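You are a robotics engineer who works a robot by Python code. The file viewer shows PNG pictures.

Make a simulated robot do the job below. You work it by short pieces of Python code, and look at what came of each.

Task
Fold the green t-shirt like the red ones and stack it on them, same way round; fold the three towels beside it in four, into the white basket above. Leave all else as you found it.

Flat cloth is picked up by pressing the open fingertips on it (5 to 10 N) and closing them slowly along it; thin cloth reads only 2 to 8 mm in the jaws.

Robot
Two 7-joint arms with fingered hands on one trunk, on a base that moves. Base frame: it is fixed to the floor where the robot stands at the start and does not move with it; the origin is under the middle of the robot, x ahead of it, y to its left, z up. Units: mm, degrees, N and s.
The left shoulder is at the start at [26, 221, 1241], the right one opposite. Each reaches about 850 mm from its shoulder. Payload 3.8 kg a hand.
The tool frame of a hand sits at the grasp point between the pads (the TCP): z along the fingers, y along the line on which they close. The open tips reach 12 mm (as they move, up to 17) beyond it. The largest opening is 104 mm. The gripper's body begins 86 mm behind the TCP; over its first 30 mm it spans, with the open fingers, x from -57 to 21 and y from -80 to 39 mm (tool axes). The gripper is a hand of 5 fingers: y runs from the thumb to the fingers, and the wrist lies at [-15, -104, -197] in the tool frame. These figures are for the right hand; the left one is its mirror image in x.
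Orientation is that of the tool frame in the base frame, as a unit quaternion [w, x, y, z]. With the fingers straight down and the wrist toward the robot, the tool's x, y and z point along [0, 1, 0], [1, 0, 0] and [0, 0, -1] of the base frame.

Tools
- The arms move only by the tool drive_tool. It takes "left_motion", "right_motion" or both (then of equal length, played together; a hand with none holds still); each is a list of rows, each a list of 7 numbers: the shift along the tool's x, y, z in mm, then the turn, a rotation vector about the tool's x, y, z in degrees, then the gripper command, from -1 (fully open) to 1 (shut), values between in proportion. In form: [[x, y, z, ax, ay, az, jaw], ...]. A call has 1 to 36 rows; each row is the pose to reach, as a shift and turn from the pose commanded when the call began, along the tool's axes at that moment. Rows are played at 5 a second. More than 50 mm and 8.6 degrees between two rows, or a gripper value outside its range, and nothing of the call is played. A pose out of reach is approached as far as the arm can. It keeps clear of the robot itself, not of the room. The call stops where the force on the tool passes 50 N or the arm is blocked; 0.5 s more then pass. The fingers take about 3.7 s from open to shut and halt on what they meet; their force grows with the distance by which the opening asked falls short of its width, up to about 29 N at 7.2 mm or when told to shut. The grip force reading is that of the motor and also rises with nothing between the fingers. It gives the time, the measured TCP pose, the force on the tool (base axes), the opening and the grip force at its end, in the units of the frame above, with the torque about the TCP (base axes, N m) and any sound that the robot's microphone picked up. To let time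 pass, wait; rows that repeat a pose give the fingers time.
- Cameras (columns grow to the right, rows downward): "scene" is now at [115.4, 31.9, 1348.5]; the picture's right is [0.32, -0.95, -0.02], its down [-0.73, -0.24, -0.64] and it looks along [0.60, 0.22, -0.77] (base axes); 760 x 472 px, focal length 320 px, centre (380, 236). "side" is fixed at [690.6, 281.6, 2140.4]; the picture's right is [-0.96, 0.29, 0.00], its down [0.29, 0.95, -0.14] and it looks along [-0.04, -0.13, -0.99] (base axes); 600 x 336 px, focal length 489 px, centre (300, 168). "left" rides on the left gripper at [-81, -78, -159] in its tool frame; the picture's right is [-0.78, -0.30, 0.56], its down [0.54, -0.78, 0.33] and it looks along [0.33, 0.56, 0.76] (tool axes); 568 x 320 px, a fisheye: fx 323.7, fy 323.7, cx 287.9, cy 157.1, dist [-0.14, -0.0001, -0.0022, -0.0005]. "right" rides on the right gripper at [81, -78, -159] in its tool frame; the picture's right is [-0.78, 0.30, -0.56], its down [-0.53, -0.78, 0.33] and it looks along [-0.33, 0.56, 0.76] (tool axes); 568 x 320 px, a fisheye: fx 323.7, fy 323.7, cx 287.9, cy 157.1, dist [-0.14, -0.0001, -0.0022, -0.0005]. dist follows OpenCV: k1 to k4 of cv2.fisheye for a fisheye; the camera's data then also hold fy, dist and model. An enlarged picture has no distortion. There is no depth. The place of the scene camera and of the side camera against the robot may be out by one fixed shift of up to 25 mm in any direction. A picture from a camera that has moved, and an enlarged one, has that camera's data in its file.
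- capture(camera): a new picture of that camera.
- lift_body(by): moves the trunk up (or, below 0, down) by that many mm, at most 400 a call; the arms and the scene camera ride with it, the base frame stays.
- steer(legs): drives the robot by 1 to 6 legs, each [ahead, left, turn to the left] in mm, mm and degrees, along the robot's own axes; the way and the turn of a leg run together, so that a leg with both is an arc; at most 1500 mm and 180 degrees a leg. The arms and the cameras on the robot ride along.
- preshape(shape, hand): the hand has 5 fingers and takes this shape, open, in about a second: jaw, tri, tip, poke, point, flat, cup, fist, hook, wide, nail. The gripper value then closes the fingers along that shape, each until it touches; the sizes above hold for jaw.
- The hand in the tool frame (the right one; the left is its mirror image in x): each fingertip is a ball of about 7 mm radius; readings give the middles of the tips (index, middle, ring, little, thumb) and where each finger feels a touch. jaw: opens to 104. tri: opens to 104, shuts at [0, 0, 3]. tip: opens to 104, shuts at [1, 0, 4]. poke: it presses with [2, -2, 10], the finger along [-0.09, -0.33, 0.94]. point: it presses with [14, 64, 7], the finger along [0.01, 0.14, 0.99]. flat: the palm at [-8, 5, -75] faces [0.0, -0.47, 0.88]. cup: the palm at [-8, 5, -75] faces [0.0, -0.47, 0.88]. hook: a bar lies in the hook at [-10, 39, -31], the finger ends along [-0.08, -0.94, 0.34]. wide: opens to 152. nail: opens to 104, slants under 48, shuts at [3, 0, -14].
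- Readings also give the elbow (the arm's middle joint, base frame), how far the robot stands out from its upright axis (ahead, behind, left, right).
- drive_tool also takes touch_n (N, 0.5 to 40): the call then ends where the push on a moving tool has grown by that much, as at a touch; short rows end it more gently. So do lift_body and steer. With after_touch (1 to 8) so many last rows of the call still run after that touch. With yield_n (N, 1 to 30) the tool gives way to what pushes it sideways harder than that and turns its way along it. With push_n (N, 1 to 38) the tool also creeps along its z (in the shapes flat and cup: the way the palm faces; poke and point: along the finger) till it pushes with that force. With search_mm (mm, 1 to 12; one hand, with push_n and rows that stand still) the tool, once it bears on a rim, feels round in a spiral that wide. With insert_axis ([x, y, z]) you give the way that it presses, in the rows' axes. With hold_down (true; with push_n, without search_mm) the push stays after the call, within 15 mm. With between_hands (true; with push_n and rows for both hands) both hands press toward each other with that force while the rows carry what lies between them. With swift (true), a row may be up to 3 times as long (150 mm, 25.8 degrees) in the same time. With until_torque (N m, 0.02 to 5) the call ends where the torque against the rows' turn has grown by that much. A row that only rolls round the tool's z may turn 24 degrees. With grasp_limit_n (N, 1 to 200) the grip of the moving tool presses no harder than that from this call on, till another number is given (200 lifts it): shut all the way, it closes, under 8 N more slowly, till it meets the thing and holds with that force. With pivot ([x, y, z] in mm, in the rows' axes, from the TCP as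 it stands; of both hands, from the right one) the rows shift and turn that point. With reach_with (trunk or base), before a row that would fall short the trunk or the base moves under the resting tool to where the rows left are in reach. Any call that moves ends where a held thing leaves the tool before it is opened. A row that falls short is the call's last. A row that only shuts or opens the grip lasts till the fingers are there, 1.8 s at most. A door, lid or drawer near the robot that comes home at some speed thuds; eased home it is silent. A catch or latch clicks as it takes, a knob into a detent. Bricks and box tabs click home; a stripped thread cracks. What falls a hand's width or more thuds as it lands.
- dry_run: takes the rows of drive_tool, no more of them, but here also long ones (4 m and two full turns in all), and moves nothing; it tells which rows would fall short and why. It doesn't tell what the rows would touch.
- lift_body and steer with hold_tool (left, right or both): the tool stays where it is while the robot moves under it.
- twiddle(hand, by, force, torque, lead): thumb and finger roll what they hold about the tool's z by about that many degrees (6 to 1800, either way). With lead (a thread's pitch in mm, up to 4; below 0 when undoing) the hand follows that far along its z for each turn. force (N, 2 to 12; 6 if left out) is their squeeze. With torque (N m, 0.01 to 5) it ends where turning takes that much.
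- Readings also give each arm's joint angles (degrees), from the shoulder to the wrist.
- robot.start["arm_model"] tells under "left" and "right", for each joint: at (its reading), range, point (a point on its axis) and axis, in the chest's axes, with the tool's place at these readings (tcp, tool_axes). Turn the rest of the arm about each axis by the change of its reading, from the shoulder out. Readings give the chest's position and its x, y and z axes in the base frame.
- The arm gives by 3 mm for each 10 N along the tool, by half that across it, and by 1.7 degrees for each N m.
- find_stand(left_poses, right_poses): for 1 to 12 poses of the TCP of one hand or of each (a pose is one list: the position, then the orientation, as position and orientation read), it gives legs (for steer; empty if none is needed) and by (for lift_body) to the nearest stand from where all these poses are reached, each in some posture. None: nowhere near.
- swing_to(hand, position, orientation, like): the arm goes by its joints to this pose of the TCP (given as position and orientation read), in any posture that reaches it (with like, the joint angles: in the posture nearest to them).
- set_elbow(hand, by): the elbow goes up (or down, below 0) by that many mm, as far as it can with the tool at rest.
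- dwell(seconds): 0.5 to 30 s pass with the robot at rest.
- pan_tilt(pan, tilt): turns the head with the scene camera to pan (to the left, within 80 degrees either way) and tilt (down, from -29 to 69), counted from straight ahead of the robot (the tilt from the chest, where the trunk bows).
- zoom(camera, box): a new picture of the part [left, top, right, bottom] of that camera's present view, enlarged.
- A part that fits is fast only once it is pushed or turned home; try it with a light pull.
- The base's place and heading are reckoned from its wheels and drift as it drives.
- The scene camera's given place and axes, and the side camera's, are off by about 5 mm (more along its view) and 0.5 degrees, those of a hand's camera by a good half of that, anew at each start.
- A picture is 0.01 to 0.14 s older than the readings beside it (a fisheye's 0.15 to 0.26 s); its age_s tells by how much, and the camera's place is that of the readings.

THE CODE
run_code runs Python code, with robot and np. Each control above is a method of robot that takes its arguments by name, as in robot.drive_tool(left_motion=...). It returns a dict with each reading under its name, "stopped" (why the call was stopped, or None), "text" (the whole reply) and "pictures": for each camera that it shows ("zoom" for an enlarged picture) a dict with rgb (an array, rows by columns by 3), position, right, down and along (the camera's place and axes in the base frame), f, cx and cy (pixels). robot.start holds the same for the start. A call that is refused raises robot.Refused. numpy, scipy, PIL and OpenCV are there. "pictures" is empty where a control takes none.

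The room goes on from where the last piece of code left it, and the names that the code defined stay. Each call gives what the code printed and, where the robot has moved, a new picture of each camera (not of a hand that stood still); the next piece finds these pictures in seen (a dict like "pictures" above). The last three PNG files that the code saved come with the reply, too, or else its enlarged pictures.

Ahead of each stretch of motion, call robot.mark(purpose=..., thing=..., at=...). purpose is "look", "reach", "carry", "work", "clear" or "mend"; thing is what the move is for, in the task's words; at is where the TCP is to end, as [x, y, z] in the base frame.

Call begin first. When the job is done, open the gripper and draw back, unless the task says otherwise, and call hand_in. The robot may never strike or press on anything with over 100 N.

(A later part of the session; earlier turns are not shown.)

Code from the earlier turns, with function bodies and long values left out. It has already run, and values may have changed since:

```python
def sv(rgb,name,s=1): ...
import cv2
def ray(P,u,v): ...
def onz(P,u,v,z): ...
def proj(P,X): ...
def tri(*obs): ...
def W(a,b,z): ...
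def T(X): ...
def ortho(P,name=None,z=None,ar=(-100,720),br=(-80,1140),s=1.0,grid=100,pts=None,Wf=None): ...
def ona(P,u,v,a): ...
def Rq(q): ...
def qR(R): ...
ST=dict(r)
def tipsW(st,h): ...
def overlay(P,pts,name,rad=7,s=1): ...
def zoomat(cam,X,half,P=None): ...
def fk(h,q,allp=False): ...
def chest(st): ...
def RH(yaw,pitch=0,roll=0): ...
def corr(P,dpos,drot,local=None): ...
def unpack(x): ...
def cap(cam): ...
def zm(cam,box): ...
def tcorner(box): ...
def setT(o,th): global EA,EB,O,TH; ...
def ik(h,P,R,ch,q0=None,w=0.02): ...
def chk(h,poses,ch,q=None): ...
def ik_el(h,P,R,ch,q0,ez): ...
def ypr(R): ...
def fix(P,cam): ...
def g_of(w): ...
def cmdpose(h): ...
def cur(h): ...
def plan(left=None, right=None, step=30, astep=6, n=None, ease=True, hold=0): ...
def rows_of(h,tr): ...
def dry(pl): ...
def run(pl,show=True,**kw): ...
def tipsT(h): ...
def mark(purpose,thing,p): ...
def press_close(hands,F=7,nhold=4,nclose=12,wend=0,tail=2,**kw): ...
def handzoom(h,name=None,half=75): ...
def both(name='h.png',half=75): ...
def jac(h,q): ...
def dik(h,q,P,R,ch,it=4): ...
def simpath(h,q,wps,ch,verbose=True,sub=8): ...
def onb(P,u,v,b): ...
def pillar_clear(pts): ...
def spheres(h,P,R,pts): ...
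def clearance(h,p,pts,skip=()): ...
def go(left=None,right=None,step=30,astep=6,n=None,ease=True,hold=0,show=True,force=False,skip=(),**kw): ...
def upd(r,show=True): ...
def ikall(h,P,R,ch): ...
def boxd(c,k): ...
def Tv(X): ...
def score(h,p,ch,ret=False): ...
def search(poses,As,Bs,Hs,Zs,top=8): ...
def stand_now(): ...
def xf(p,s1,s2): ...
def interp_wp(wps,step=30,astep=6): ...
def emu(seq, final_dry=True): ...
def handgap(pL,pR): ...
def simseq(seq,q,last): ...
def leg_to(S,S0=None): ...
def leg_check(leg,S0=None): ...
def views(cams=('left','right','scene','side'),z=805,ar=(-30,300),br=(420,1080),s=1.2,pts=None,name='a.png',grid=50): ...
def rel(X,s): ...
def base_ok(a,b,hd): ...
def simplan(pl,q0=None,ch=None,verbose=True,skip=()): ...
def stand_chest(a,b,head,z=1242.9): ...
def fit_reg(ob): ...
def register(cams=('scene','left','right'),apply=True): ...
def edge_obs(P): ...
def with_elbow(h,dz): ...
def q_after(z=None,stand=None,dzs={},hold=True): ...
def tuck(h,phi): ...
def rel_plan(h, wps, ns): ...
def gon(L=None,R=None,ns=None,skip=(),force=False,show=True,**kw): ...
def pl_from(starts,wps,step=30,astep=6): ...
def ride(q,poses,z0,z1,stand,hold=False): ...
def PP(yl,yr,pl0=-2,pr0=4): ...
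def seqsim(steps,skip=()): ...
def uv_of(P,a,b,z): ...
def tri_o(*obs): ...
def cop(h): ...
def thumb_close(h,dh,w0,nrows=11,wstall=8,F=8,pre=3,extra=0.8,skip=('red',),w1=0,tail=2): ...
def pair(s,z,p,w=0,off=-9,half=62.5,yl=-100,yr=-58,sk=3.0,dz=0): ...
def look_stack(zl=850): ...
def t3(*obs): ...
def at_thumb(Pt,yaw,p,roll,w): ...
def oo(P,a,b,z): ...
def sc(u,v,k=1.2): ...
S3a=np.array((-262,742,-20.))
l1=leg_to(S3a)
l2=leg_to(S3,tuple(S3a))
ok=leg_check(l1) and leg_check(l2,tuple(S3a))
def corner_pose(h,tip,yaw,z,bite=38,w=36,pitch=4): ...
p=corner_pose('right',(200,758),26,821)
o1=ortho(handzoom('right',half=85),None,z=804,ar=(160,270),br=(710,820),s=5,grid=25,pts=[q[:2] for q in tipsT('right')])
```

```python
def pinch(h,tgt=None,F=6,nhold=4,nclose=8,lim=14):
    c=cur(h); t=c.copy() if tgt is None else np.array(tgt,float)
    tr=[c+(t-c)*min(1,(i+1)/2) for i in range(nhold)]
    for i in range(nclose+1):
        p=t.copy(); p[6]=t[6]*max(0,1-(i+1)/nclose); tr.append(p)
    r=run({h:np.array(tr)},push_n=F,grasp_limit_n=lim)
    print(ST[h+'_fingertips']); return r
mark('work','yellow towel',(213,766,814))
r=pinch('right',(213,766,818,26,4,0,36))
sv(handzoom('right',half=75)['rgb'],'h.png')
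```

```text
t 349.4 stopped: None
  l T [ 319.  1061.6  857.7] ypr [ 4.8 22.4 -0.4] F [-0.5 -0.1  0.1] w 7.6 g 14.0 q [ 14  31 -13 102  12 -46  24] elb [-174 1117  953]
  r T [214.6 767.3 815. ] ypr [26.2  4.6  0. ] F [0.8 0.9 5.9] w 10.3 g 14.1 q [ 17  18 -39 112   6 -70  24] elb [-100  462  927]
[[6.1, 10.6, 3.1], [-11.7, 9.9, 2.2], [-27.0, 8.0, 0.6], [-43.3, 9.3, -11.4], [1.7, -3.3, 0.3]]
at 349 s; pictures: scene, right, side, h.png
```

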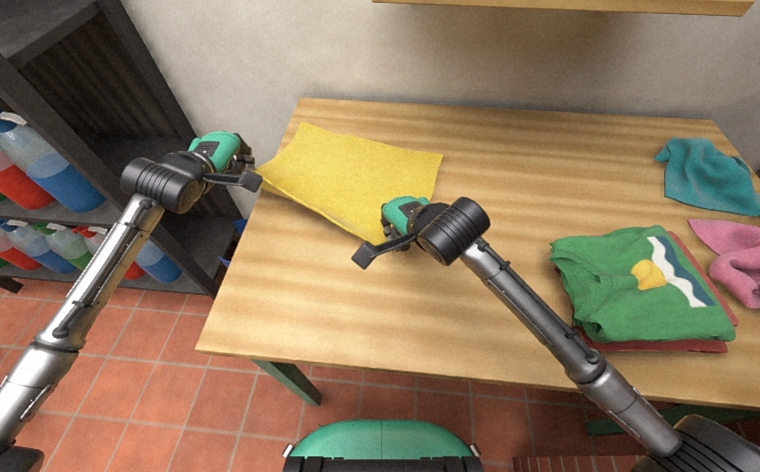

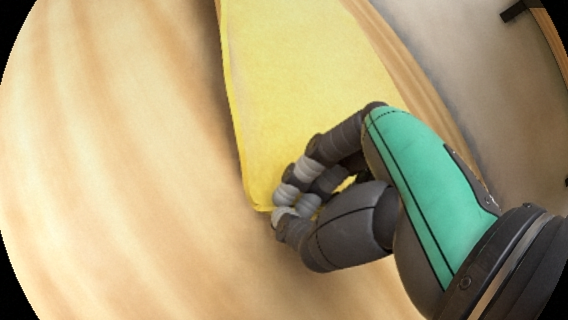

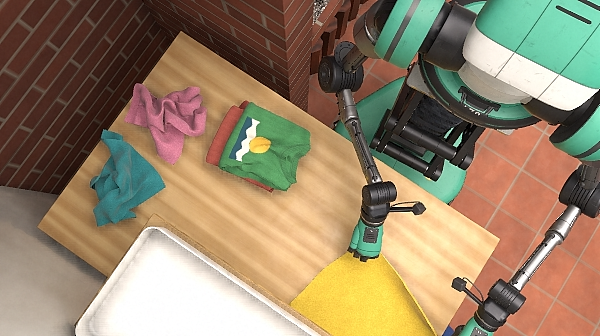

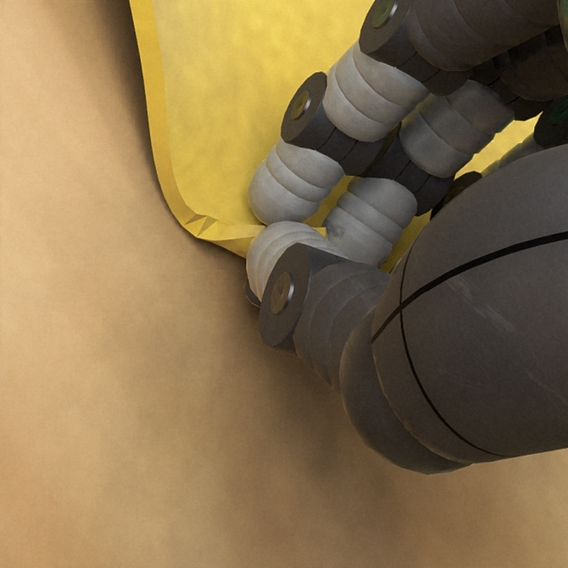

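```python
r=go(None,[(214,770,840,26,8,0,0)],step=10)
print(ST['right_fingertips'])
sv(handzoom('right',half=75)['rgb'],'h.png')
sv(zm('scene',[360,200,440,280])['rgb'],'a.png')
```

```text
sim r err 0 limit margin 28(j4) end q [ 16  19 -38 116   4 -70  25] elb [-103  460  927] {'pillar': (65, 'upper'), 'table': (41, 'hand0'), 'red2': (65, 'fore')}
dry: 5 rows; every row is in reach
t 350.7 stopped: None
  l T [ 319.2 1061.8  857.6] ypr [ 4.8 22.4 -0.4] F [-0.4  0.3 -0.1] w 7.6 g 13.5 q [ 14  31 -13 102  12 -46  24] elb [-174 1117  953]
  r T [212.3 769.1 838.4] ypr [26.   7.5 -0.2] F [ 0.1  0.2 -0.7] w 9.7 g 13.9 q [ 16  19 -39 116   4 -71  25] elb [-103  460  927]
[[6.1, 10.6, 3.1], [-10.7, 9.0, 1.7], [-27.9, 7.7, 1.0], [-43.3, 9.3, -11.4], [1.2, -3.8, 0.2]]
at 351 s; pictures: scene, right, side, h.png, a.png
```

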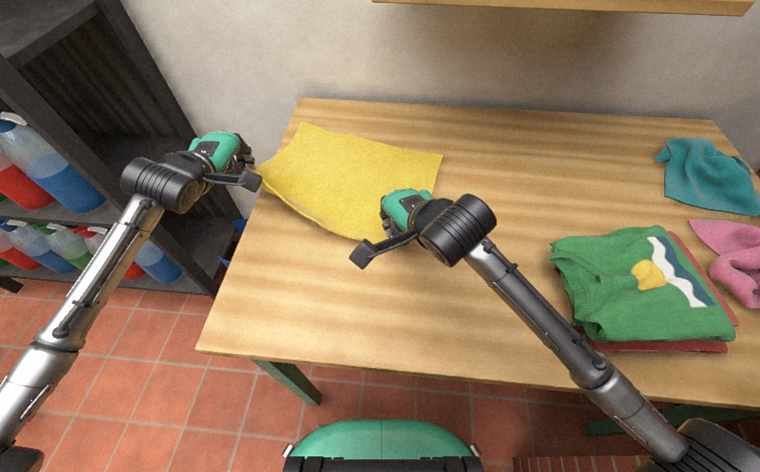

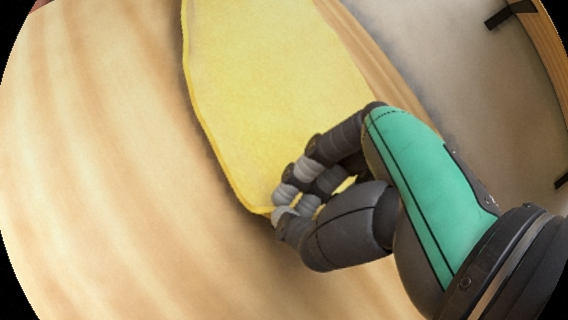

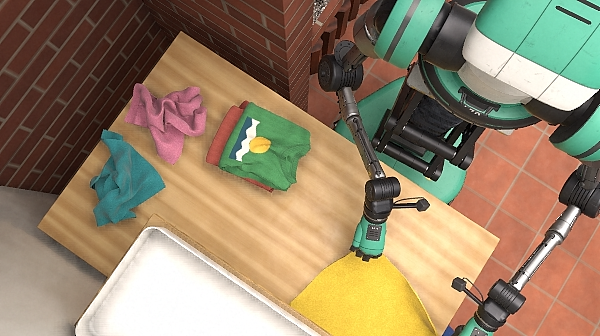

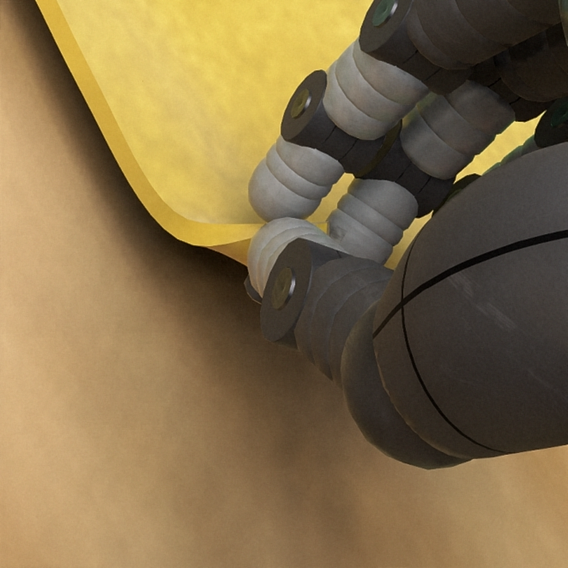

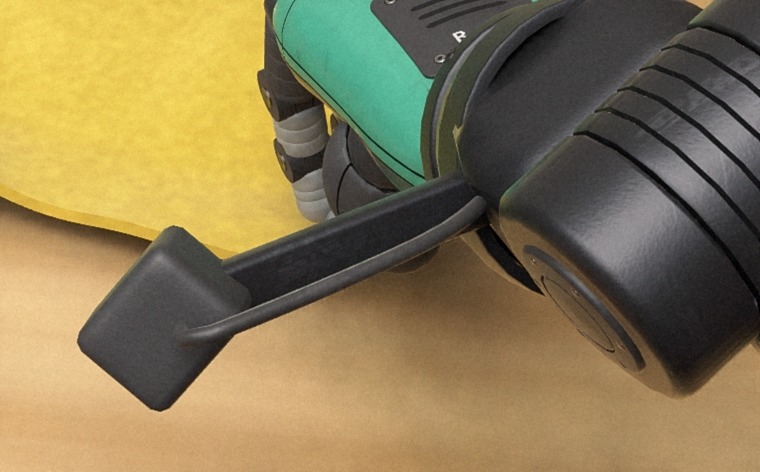

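```python
mark('work','yellow towel',(120,946,925))
L=[(285,1000,865,-15,22,0,0),(215,950,890,-25,22,0,0),(122,946,925,-28,18,0,0)]
R=[(215,695,860,26,14,0,0),(195,640,890,26,18,0,0),(122,636,925,26,18,0,0)]
pl=plan(L,R,22,6); simplan(pl); dry(pl)
print([round(float(np.linalg.norm(a[:3]-b[:3]))) for a,b in zip(pl['left'],pl['right'])])
```

```text
sim l err 5 limit margin 2(j4) end q [-17  64   0 141  44 -41  16] elb [-277 1227 1069] {}
sim r err 44 limit margin 3(j4) end q [ -3  65 -18 140  30 -45  37] elb [-153  270 1065] {'pillar': (-68, 'upper'), 'table': (66, 'hand0')}
dry: 14 rows; right hand would fall short: row 12, 13, 14 (row 12: joint 4 at its end (1 is at the shoulder); short by 18.0 mm and 0.0 degrees; the last pose is in reach with the trunk moved by 50.0 mm; with reach_with the robot looks for a place from which the rows are in reach)
[313, 313, 313, 313, 312, 312, 311, 311, 310, 310, 310, 310, 310, 310]
at 351 s; pictures: scene, side
```

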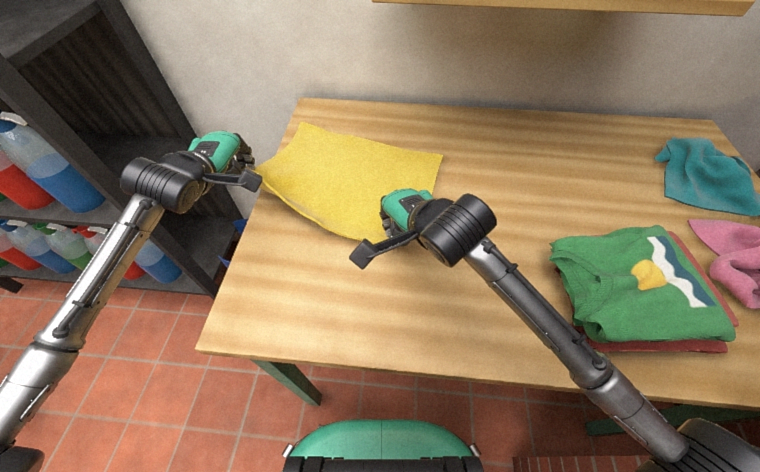

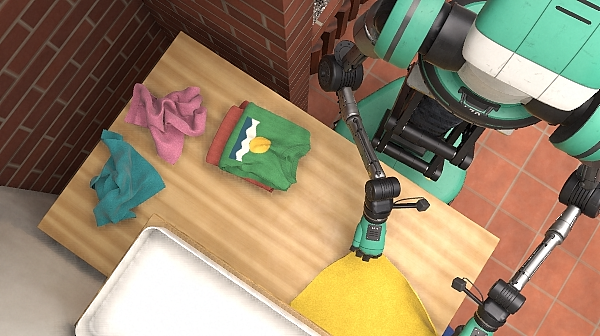

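```python
L=[(280,1010,865,-12,14,0,0),(210,966,882,-22,6,0,0),(128,964,900,-22,-2,0,0)]
R=[(215,705,858,24,6,0,0),(195,656,882,20,2,0,0),(128,654,900,18,-2,0,0)]
Lf=[(170,964,935,-18,-8,0,0),(240,964,925,-14,-16,0,0),(325,964,835,-10,-25,0,0)]
Rf=[(170,654,935,16,-8,0,0),(240,654,925,13,-16,0,0),(325,654,835,10,-25,0,0)]
for dz in (0,-12,-24):
    print('===',dz); seqsim([('elbow','right',dz),('move',L,R),('move',Lf,Rf)])
```

```text
=== 0
-- elbow right
   right 0 [ 16.  19. -38. 116.   4. -71.  25.] [-103.8  460.6  926.1]
-- move 
sim l err 0 limit margin 9(j4) end q [  8  53 -16 135  44 -74  18] elb [-216 1200 1019] {}
sim r err 15 limit margin 6(j4) end q [ 11  32 -26 137  20 -95  30] elb [-119  392  949] {'pillar': (-6, 'upper'), 'table': (63, 'hand0')}
   NOT OK
-- move 
sim l err 0 limit margin 9(j4) end q [ 57  18 -41  61  40 -85   8] elb [  -2 1062 1040] {'table': (38, 'hand0')}
sim r err 15 limit margin 5(j4) end q [ 47  15 -30  73  27 -93  19] elb [  28  489 1002] {'pillar': (-7, 'upper'), 'shelf': (67, 'hand5'), 'table': (38, 'hand0'), 'red': (51, 'upper'), 'red2': (47, 'upper')}
   NOT OK
=== -12
-- elbow right
   right 0 [ 11.  12. -32. 116.   1. -71.  17.] [-129.1  490.6  914.1]
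-- move 
sim l err 0 limit margin 9(j4) end q [  8  53 -16 135  44 -74  18] elb [-216 1200 1019] {}
sim r err 15 limit margin 6(j4) end q [  6  22 -21 137  13 -98  21] elb [-144  434  925] {'pillar': (36, 'upper'), 'table': (63, 'hand0')}
-- move 
sim l err 0 limit margin 9(j4) end q [ 57  18 -41  61  40 -85   8] elb [  -2 1062 1040] {'table': (38, 'hand0')}
sim r err 15 limit margin 5(j6) end q [ 44   9 -22  73  18 -95  14] elb [ 19 513 990] {'pillar': (35, 'upper'), 'shelf': (67, 'hand5'), 'table': (38, 'hand0'), 'red': (63, 'upper'), 'red2': (37, 'upper')}
=== -24
-- elbow right
   right 0 [  5.   0. -25. 116.  -4. -71.   4.] [-163.8  542.   907.1]
-- move 
sim l err 0 limit margin 9(j4) end q [  8  53 -16 135  44 -74  18] elb [-216 1200 1019] {}
sim r err 15 limit margin 6(j4) end q [   1    7  -15  137    3 -100    6] elb [-175  503  907] {'table': (63, 'hand0')}
-- move 
sim l err 0 limit margin 9(j4) end q [ 57  18 -41  61  40 -85   8] elb [  -2 1062 1040] {'table': (38, 'hand0')}
sim r err 15 limit margin 2(j6) end q [ 41   0 -10  73   5 -97   6] elb [  8 553 980] {'shelf': (67, 'hand5'), 'table': (38, 'hand0'), 'red2': (38, 'upper')}
at 351 s; pictures: none, as the robot has not moved
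```

```python
L1=[(285,1008,852,-10,15,0,0),(230,966,846,-20,8,0,0)]
R1=[(218,703,842,24,6,0,0),(208,656,844,20,3,0,0)]
L2=[(128,964,900,-22,0,0,0)]; R2=[(128,654,900,18,0,0,0)]
seqsim([('elbow','right',-14),('move',L1,R1),('lift',60),('move',L2,R2),('move',Lf,Rf)])
```

```text
-- elbow right
   right 0 [ 10.  10. -31. 116.   0. -71.  15.] [-134.8  498.2  912.1]
-- move 
sim l err 0 limit margin 29(j4) end q [ 15  41 -23 114  36 -57   9] elb [-185 1159  980] {}
sim r err 0 limit margin 19(j4) end q [  4  20 -17 125  12 -76  13] elb [-157  439  922] {'pillar': (45, 'upper'), 'table': (63, 'hand0')}
-- lift 60
  ride left e0 [ 15  40 -25 111  37 -57   8] [-188 1154 1043]
  ride right e0 [  3  20 -18 121  12 -75  13] [-159  440  985]
-- move 
sim l err 0 limit margin 16(j4) end q [  1  50 -21 127  38 -63  14] elb [-244 1187 1067] {}
sim r err 0 limit margin 9(j4) end q [ -9  22 -19 134   6 -79  18] elb [-218  426  987] {'pillar': (37, 'upper')}
-- move 
sim l err 0 limit margin 16(j4) end q [ 55  11 -40  43  36 -74   2] elb [  -6 1028 1103] {'table': (38, 'hand0')}
sim r err 0 limit margin 9(j4) end q [ 41   5 -20  60  14 -84  10] elb [   4  532 1053] {'pillar': (37, 'upper'), 'shelf': (67, 'hand5'), 'table': (38, 'hand0')}
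at 351 s; pictures: none, as the robot has not moved
```

```python
upd(robot.set_elbow(hand='right',by=-14),False)
r=go(L1,R1,step=22,show=False); assert not r['stopped']
upd(robot.lift_body(by=60),False)
r=go(L2,R2,step=22)
def top(ar=(50,470),br=(560,1060),s=1.5,z=804,cams=('scene','side')):
    ims=[]
    for c in cams:
        P=cap(c)
        if c in('scene','side'):
            uv=proj(P,np.array([W(a,b,z) for a in ar for b in br])); H_,W_=P['rgb'].shape[:2]
            box=[max(0,uv[:,0].min()),max(0,uv[:,1].min()),min(W_,uv[:,0].max()),min(H_,uv[:,1].max())]
            P=zm(c,box)
        ims.append(ortho(P,None,z=z,ar=ar,br=br,s=s,grid=50))
    sv(np.hstack(ims),'a.png')
top(); both()
```

```text
sim l err 0 limit margin 29(j4) end q [ 14  42 -23 114  36 -57   9] elb [-185 1159  982] {}
sim r err 0 limit margin 19(j4) end q [  6  25 -21 124  13 -75  18] elb [-146  417  931] {'pillar': (22, 'upper'), 'table': (63, 'hand0')}
dry: 8 rows; every row is in reach
sim l err 0 limit margin 16(j4) end q [  1  52 -21 128  38 -62  16] elb [-241 1192 1074] {}
sim r err 0 limit margin 9(j4) end q [ -7  27 -22 134   8 -79  23] elb [-205  404  995] {'pillar': (13, 'upper')}
dry: 7 rows; every row is in reach
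t 358.0 stopped: None
  l T [128.3 964.8 901.4] ypr [-22.4   0.2   0.1] F [-0.4 -0.6  0.1] w 7.3 g 14.7 q [  1  53 -21 128  38 -62  16] elb [-241 1194 1076]
  r T [128.3 654.4 901.3] ypr [18.2  0.  -0.1] F [-0.2  0.3 -0.3] w 9.5 g 14.2 q [ -7  27 -22 134   8 -79  23] elb [-204  404  995]
at 358 s; pictures: scene, right, left, side, a.png, h.png
```

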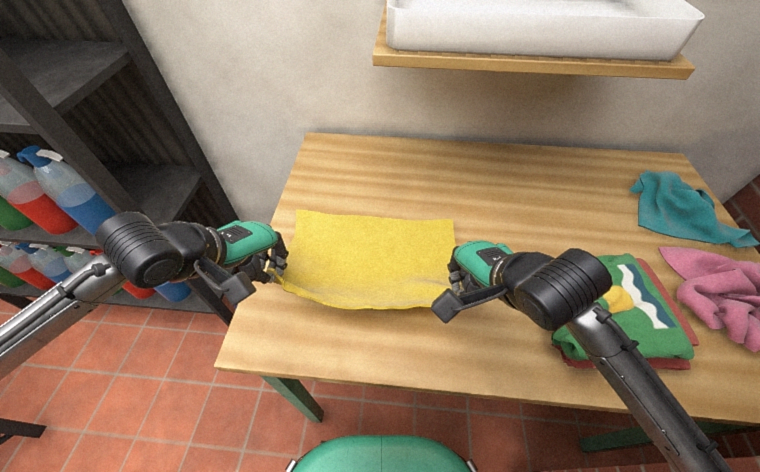

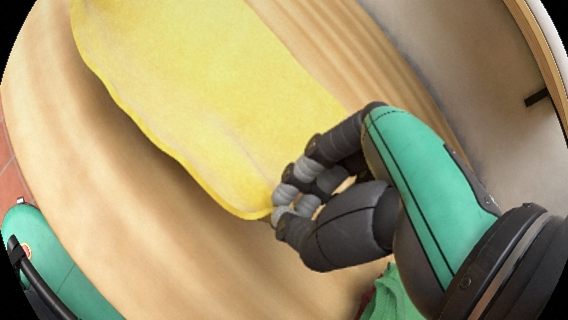

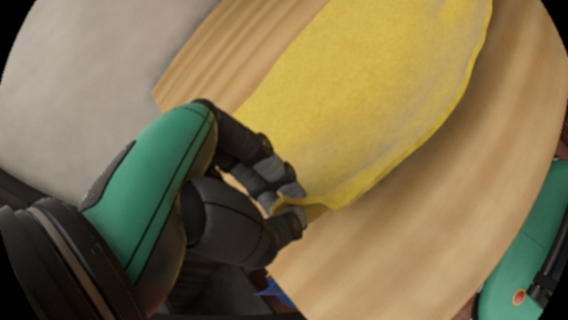

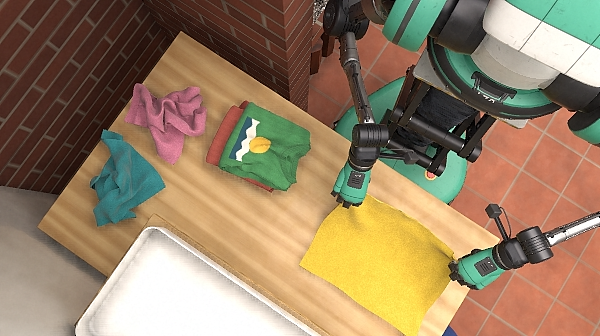

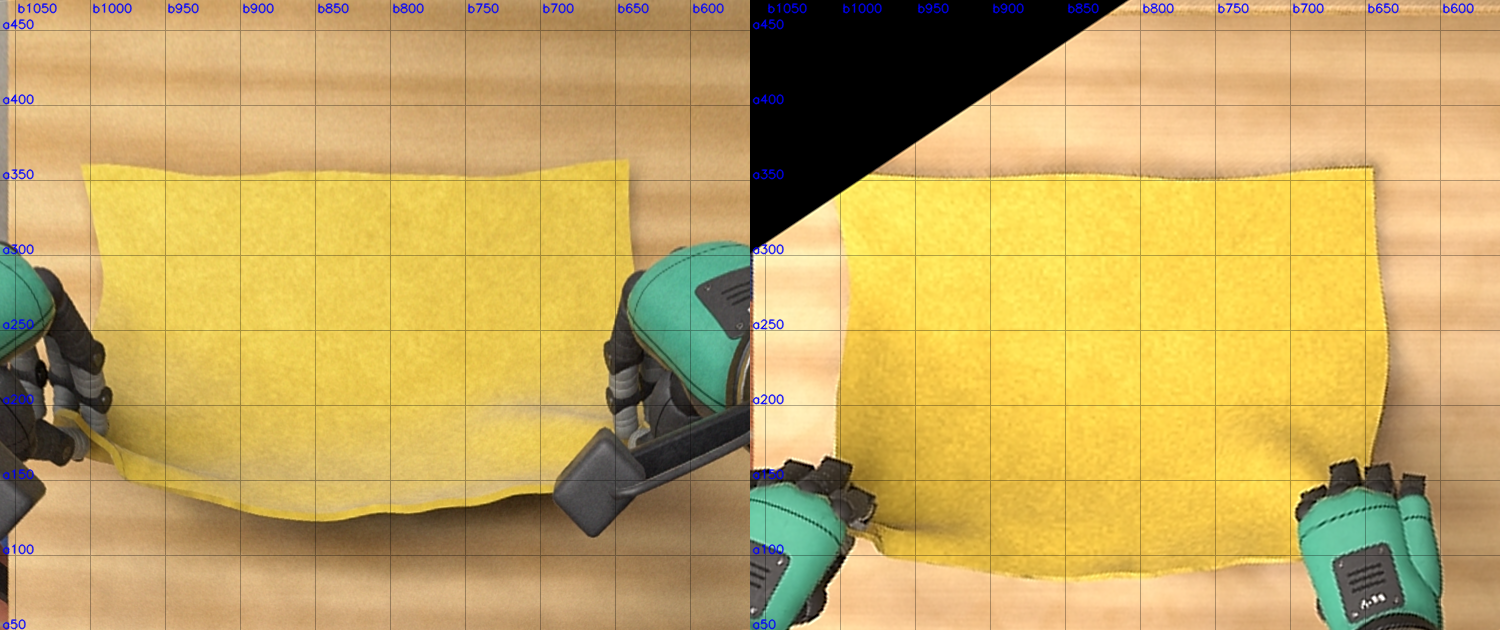

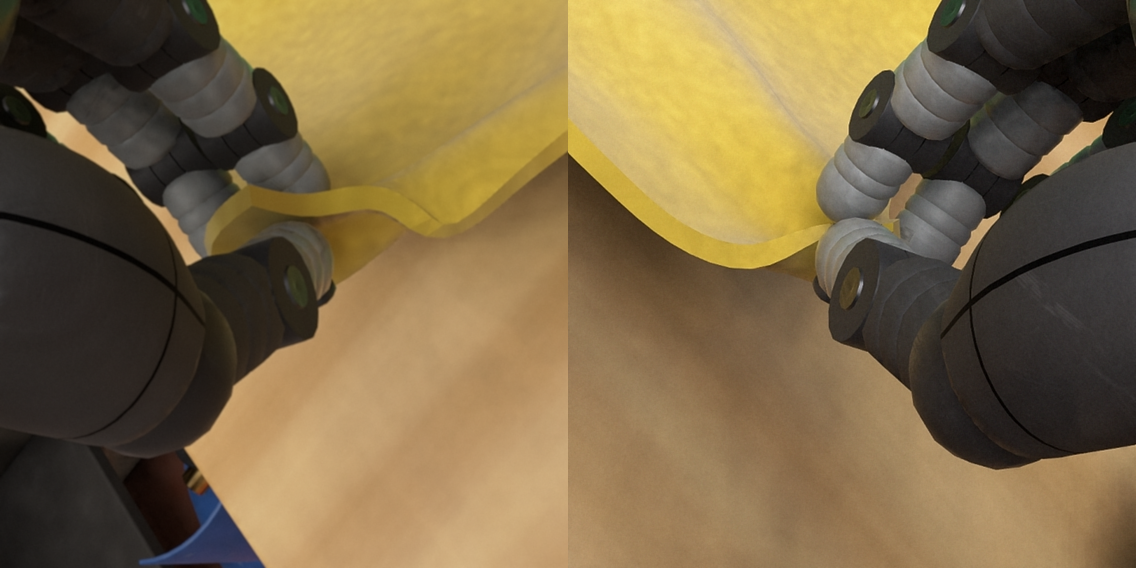

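```python
mark('work','yellow towel',(328,979,833))
Lf=[(175,975,935,-18,-8,0,0),(250,978,915,-14,-17,0,0),(328,979,836,-10,-26,0,0)]
Rf=[(175,655,935,15,-8,0,0),(250,655,915,12,-17,0,0),(332,654,836,10,-26,0,0)]
r=go(Lf,Rf,step=20)
top(); both()
```

```text
sim l err 0 limit margin 17(j4) end q [ 56  12 -40  41  38 -74   0] elb [   0 1031 1110] {'table': (38, 'hand0')}
sim r err 0 limit margin 10(j4) end q [ 45   6 -24  56  18 -83  11] elb [  17  528 1065] {'pillar': (17, 'upper'), 'shelf': (57, 'hand5'), 'table': (38, 'hand0')}
dry: 14 rows; every row is in reach
t 361.5 stopped: None
  l T [328.7 979.3 835.3] ypr [ -9.8 -26.1   0.1] F [-0.4 -1.2  0. ] w 5.4 g 14.4 q [ 57  11 -40  40  38 -74  -1] elb [   1 1029 1111]
  r T [332.1 653.  835.3] ypr [  9.7 -26.2  -0.1] F [0.2 0.9 0.5] w 9.2 g 14.3 q [ 46   9 -30  55  24 -82  14] elb [  23  515 1071]
at 362 s; pictures: scene, right, left, side, a.png, h.png
```

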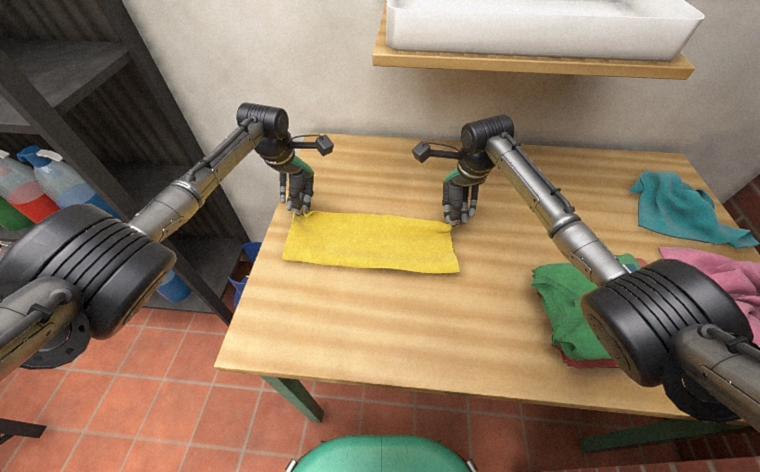

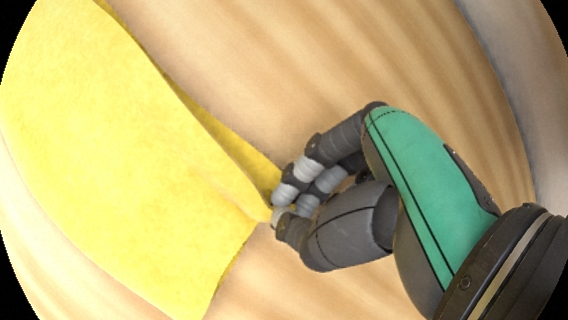

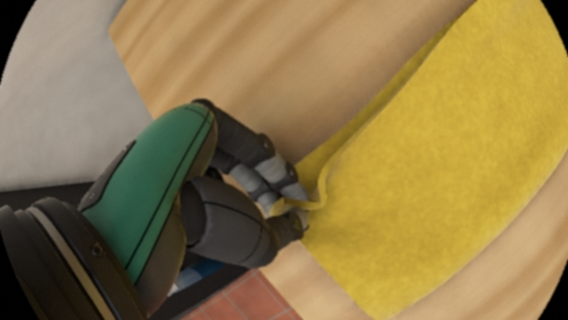

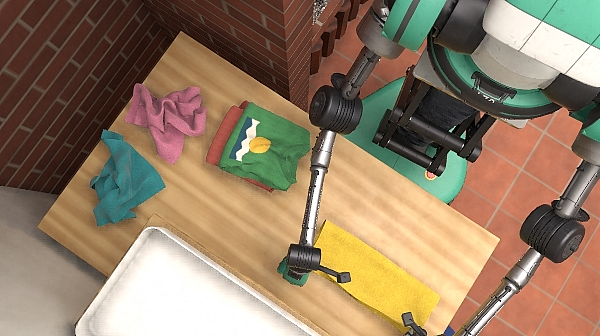

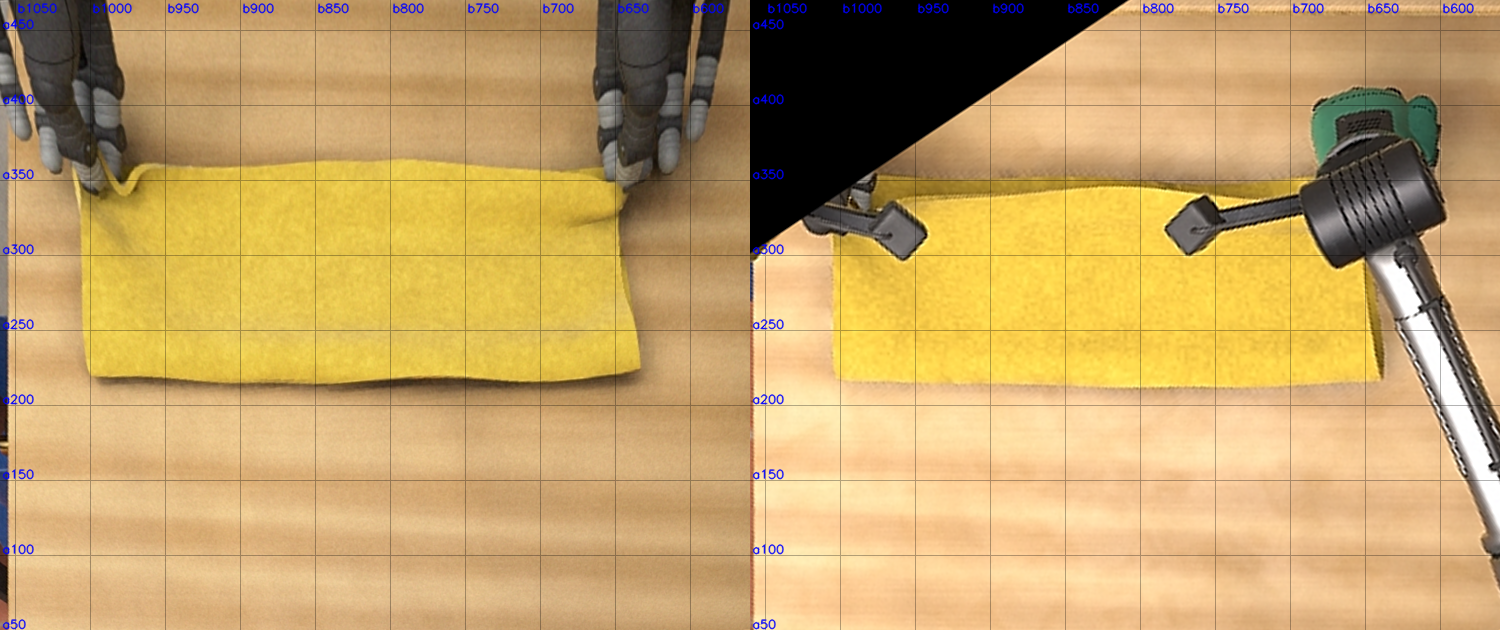

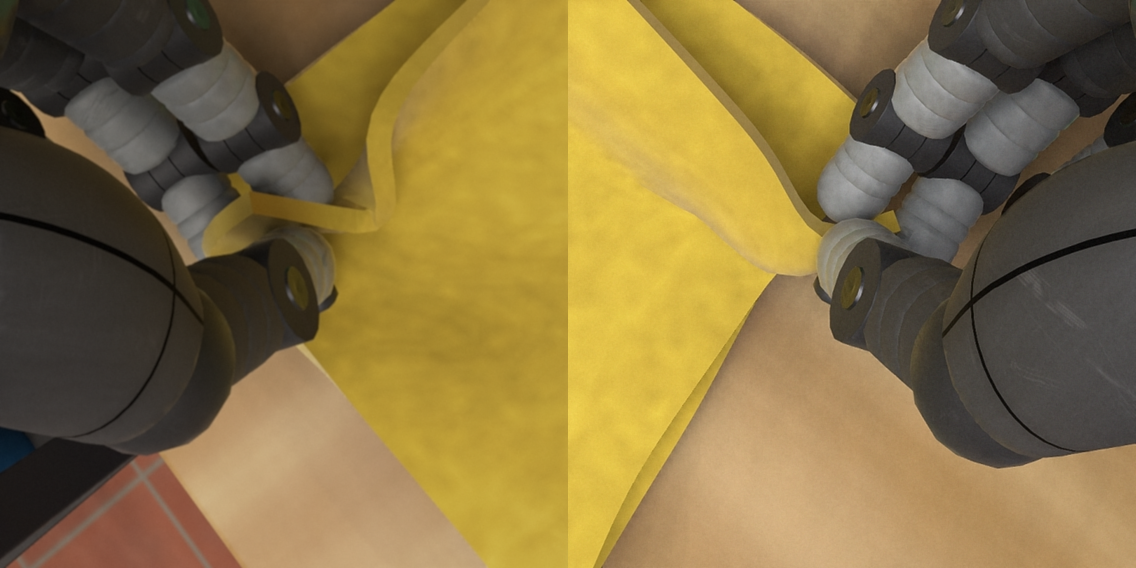

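```python
mark('clear','yellow towel',(352,975,880))
L=[(333,979,825,-10,-26,0,0),(337,980,828,-10,-26,0,24),(356,981,838,-10,-20,0,28),(352,965,885,-20,-8,0,32)]
R=[(338,653,825,10,-26,0,0),(342,652,828,10,-26,0,24),(361,651,838,10,-20,0,28),(345,635,885,14,-6,0,32)]
r=gon(L,R,[2,5,2,3])
top()
```

```text
sim l err 0 limit margin 28(j4) end q [ 48  21 -36  65  41 -67  -5] elb [ -36 1073 1083] {'table': (27, 'hand0')}
sim r err 0 limit margin 30(j2) end q [ 34  20 -27  83  23 -74  15] elb [ -23  456 1039] {'pillar': (65, 'upper'), 'shelf': (51, 'hand5'), 'table': (27, 'hand0')}
dry: 12 rows; every row is in reach
t 364.5 stopped: None
  l T [351.6 966.2 885.5] ypr [-19.7  -8.   -0.2] F [-0.6 -0.3 -0.3] w 32.4 g 0.1 q [ 47  21 -36  65  41 -68  -5] elb [ -37 1073 1082]
  r T [345.3 635.2 885.1] ypr [13.9 -6.1 -0.1] F [ 0.1 -0.2 -0.1] w 31.1 g 0.1 q [ 34  20 -27  83  23 -74  15] elb [ -24  457 1039]
at 365 s; pictures: scene, right, left, side, a.png
```

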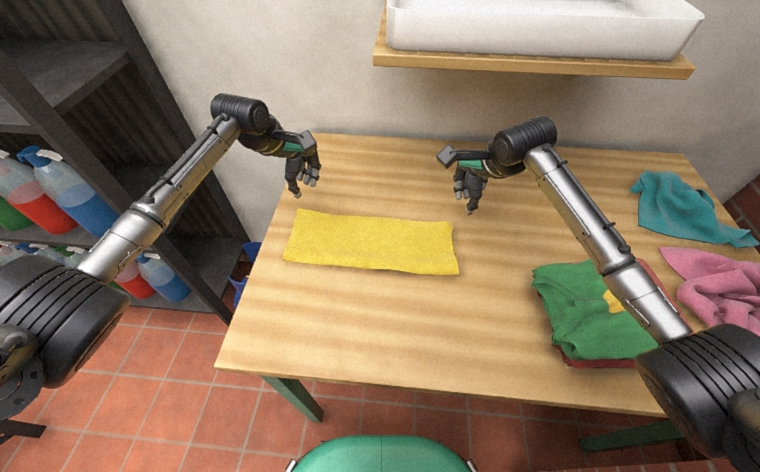

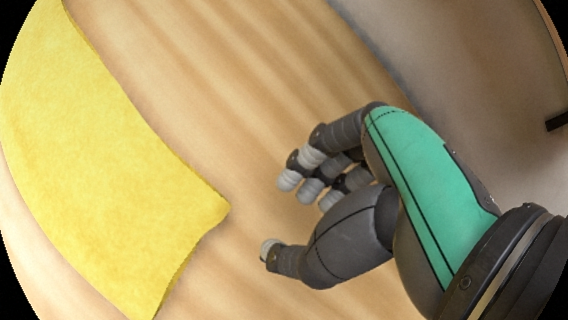

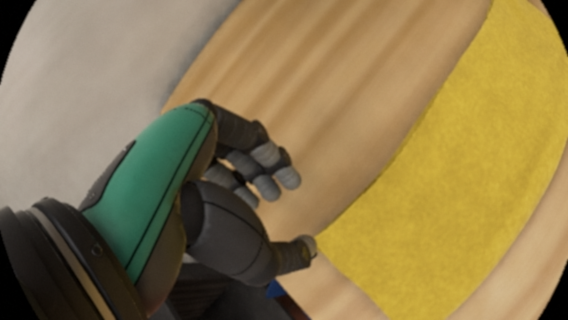

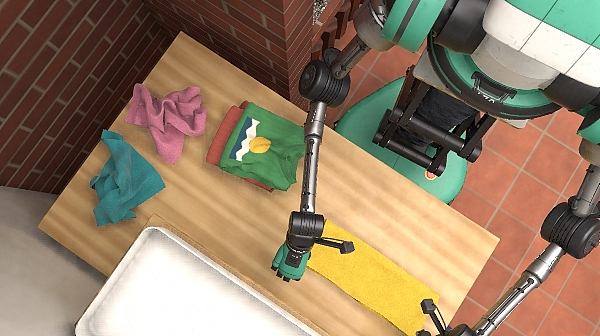

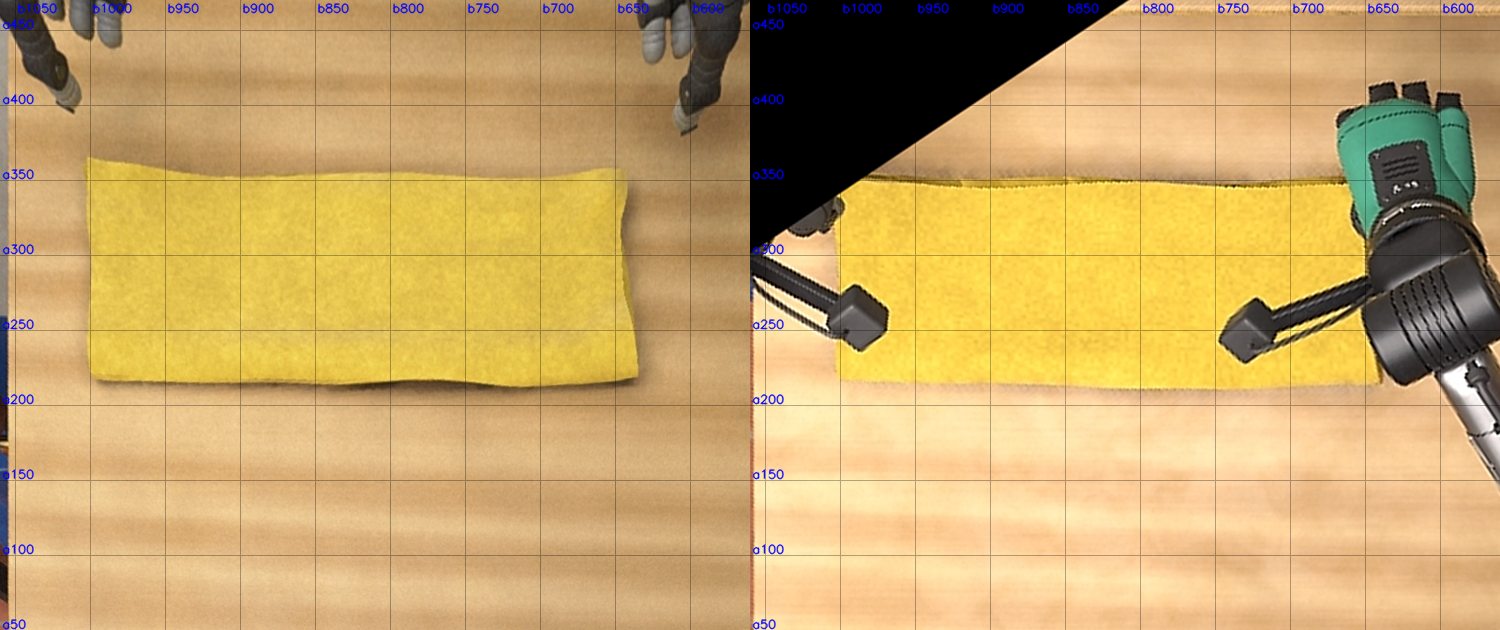

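```python
La=[(320,830,935,-50,-4,0,36),(292,690,935,-76,-2,0,36)]
Ra=[(335,570,950,14,2,0,32),(325,515,985,14,8,0,32)]
Lp=[(290,656,818,-80,-8,0,36),(288,670,818,-80,-20,0,0)]
Lf=[(288,720,905,-82,-8,0,0),(289,820,965,-84,6,0,0),(290,920,900,-86,20,0,0),(290,975,838,-88,32,0,0)]
seqsim([('move',La,Ra),('lift',-80),('move',Lp,None),('move',Lf,None)])
```

```text
-- move 
sim l err 0 limit margin 20(j2) end q [ 56  -2 -47  57  59 -73 -43] elb [   2  958 1106] {'shelf': (65, 'hand5')}
sim r err 0 limit margin 37(j4) end q [ 19  38  -8 107  36 -70  10] elb [ -87  361 1049] {'pillar': (-32, 'upper'), 'shelf': (52, 'hand0')}
   NOT OK
-- lift -80
  ride left e0 [ 57   0 -47  66  57 -75 -39] [  13  971 1008]
  ride right e0 [ 20  39  -6 112  36 -71  11] [-83 356 964]
-- move 
sim l err 0 limit margin 7(j2) end q [ 67 -15 -55  40  51 -78 -42] elb [  31  896 1057] {'table': (26, 'hand0')}
sim r err 0 limit margin 32(j4) end q [ 20  39  -6 112  36 -71  11] elb [-83 356 964] {'pillar': (-38, 'upper')}
   NOT OK
-- move 
sim l err 0 limit margin 7(j2) end q [  54   21  -17   38   94  -97 -100] elb [ -15 1087 1012] {'shelf': (55, 'hand5'), 'table': (26, 'hand0')}
sim r err 0 limit margin 32(j4) end q [ 20  39  -6 112  36 -71  11] elb [-83 356 964] {'pillar': (-38, 'upper')}
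   NOT OK
at 365 s; pictures: none, as the robot has not moved
```

```python
names=['go','gon','plan','simplan','dry','run','seqsim','press_close','pinch','corner_pose','thumb_close','at_thumb','cop','tipsT','top','both','handzoom','register','mark','upd','cur']
top(ar=(0,670),br=(-50,1080),s=0.8)
sv(cap('scene')['rgb'],'b.png')
sv(cap('side')['rgb'],'c.png')
print(cur('left'),cur('right'),stand_now(),ST['chest position'])
```

```text
[351.6 966.2 885.5 -19.7  -8.   -0.2  32. ] [345.3 635.2 885.1  13.9  -6.1  -0.1  32. ] (np.float64(-245.91470767069094), np.float64(745.0847629631127), np.float64(5.764754782547982)) [178.5, 50.6, 1263.6]
at 365 s; pictures: a.png, b.png, c.png
```

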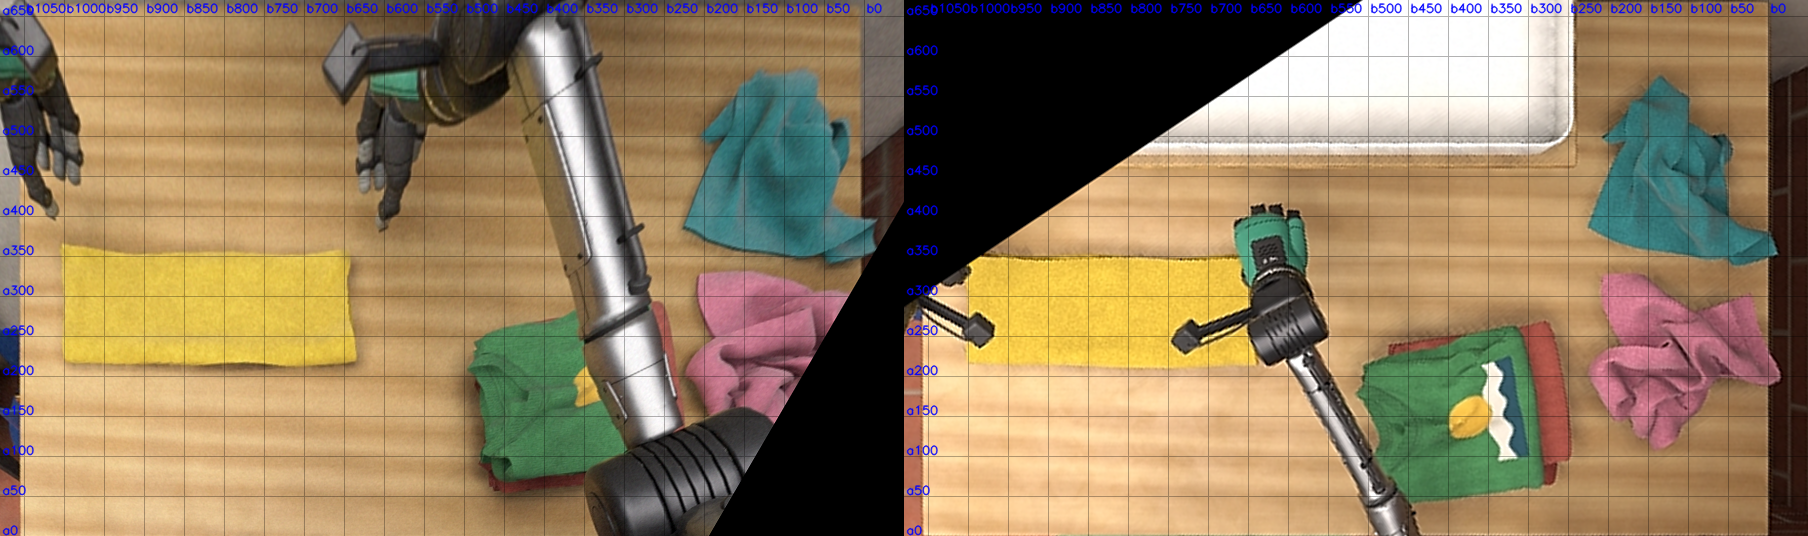

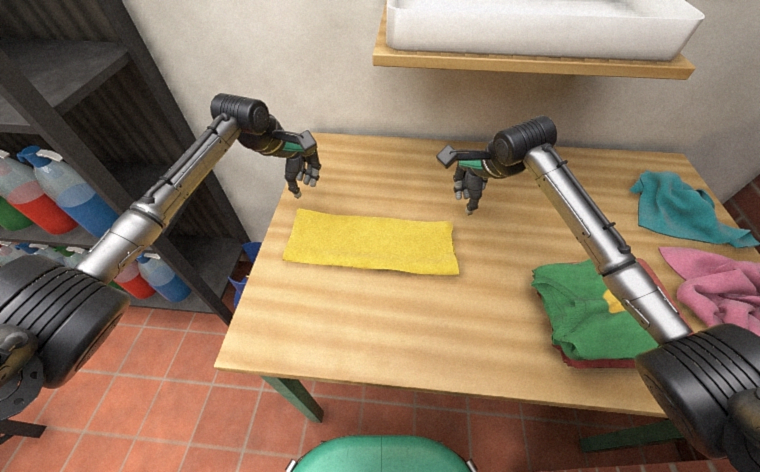

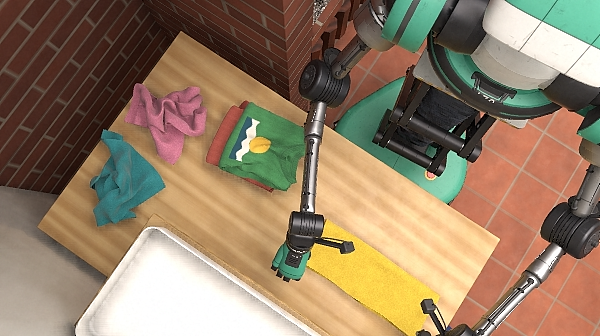

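```python
for Ra in ([(370,575,940,20,5,0,32),(385,520,975,25,12,0,32)],[(365,590,940,25,2,0,32),(370,545,985,35,5,0,32)],[(380,590,930,25,10,0,32),(410,530,965,20,25,0,32)]):
    print('=====',Ra)
    seqsim([('move',La,Ra),('lift',-80),('move',Lp,None),('move',[(288,690,870,-80,-15,0,0),(289,820,965,-80,5,0,0),(290,930,910,-80,22,0,0),(290,975,838,-80,30,0,0)],None)])
```

```text
===== [(370, 575, 940, 20, 5, 0, 32), (385, 520, 975, 25, 12, 0, 32)]
-- move 
sim l err 0 limit margin 20(j2) end q [ 56  -2 -47  57  59 -73 -43] elb [   2  958 1106] {'shelf': (65, 'hand5')}
sim r err 0 limit margin 41(j6) end q [ 29  36 -12  89  48 -61 -10] elb [ -49  377 1061] {'pillar': (-16, 'upper'), 'shelf': (19, 'hand1'), 'basket': (46, 'hand1')}
   NOT OK
-- lift -80
  ride left e0 [ 57   0 -47  66  57 -75 -39] [  13  971 1008]
  ride right e0 [ 29  37 -10  95  48 -62  -8] [-45 370 974]
-- move 
sim l err 0 limit margin 7(j2) end q [ 67 -15 -55  40  51 -78 -42] elb [  31  896 1057] {'table': (26, 'hand0')}
sim r err 0 limit margin 49(j4) end q [ 29  37 -10  95  48 -62  -8] elb [-45 370 974] {'pillar': (-22, 'upper'), 'red': (60, 'upper'), 'red2': (67, 'upper')}
   NOT OK
-- move 
sim l err 0 limit margin 7(j2) end q [ 44  23 -13  54  93 -89 -90] elb [ -50 1098  982] {'shelf': (56, 'hand5'), 'table': (26, 'hand0')}
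sim r err 0 limit margin 49(j4) end q [ 29  37 -10  95  48 -62  -8] elb [-45 370 974] {'pillar': (-22, 'upper'), 'red': (60, 'upper'), 'red2': (67, 'upper')}
   NOT OK
===== [(365, 590, 940, 25, 2, 0, 32), (370, 545, 985, 35, 5, 0, 32)]
-- move 
sim l err 0 limit margin 20(j2) end q [ 56  -2 -47  57  59 -73 -43] elb [   2  958 1106] {'shelf': (65, 'hand5')}
sim r err 0 limit margin 41(j6) end q [ 36  34 -16  86  52 -71 -17] elb [ -26  388 1074] {'pillar': (0, 'upper'), 'shelf': (13, 'hand1'), 'basket': (39, 'hand1')}
   NOT OK
-- lift -80
  ride left e0 [ 57   0 -47  66  57 -75 -39] [  13  971 1008]
  ride right e0 [ 36  36 -14  92  53 -72 -15] [-20 380 984]
-- move 
sim l err 0 limit margin 7(j2) end q [ 67 -15 -55  40  51 -78 -42] elb [  31  896 1057] {'table': (26, 'hand0')}
sim r err 0 limit margin 42(j6) end q [ 36  36 -14  92  53 -72 -15] elb [-20 380 984] {'pillar': (-3, 'upper'), 'red': (53, 'upper'), 'red2': (58, 'upper')}
sim arms gap 62 ('hand1', 'hand0', 3)
   NOT OK
-- move 
sim l err 0 limit margin 7(j2) end q [ 44  23 -13  54  93 -89 -90] elb [ -50 1098  982] {'shelf': (56, 'hand5'), 'table': (26, 'hand0')}
sim r err 0 limit margin 42(j6) end q [ 36  36 -14  92  53 -72 -15] elb [-20 380 984] {'pillar': (-3, 'upper'), 'red': (53, 'upper'), 'red2': (58, 'upper')}
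sim arms gap 64 ('hand1', 'hand0', 0)
   NOT OK
===== [(380, 590, 930, 25, 10, 0, 32), (410, 530, 965, 20, 25, 0, 32)]
-- move 
sim l err 0 limit margin 20(j2) end q [ 56  -2 -47  57  59 -73 -43] elb [   2  958 1106] {'shelf': (65, 'hand5')}
sim r err 0 limit margin 41(j6) end q [ 23  32 -11  89  42 -43  -7] elb [ -69  388 1041] {'pillar': (-6, 'upper'), 'shelf': (29, 'hand1'), 'basket': (58, 'hand1')}
   NOT OK
-- lift -80
  ride left e0 [ 57   0 -47  66  57 -75 -39] [  13  971 1008]
  ride right e0 [ 23  34  -9  95  41 -44  -5] [-66 382 953]
-- move 
sim l err 0 limit margin 7(j2) end q [ 67 -15 -55  40  51 -78 -42] elb [  31  896 1057] {'table': (26, 'hand0')}
sim r err 0 limit margin 49(j4) end q [ 23  34  -9  95  41 -44  -5] elb [-66 382 953] {'pillar': (-12, 'upper'), 'red': (47, 'fore'), 'red2': (51, 'fore')}
   NOT OK
-- move 
sim l err 0 limit margin 7(j2) end q [ 44  23 -13  54  93 -89 -90] elb [ -50 1098  982] {'shelf': (56, 'hand5'), 'table': (26, 'hand0')}
sim r err 0 limit margin 49(j4) end q [ 23  34  -9  95  41 -44  -5] elb [-66 382 953] {'pillar': (-12, 'upper'), 'red': (47, 'fore'), 'red2': (51, 'fore')}
sim arms gap 66 ('hand1', 'hand4', 1)
   NOT OK
at 365 s; pictures: none, as the robot has not moved
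```

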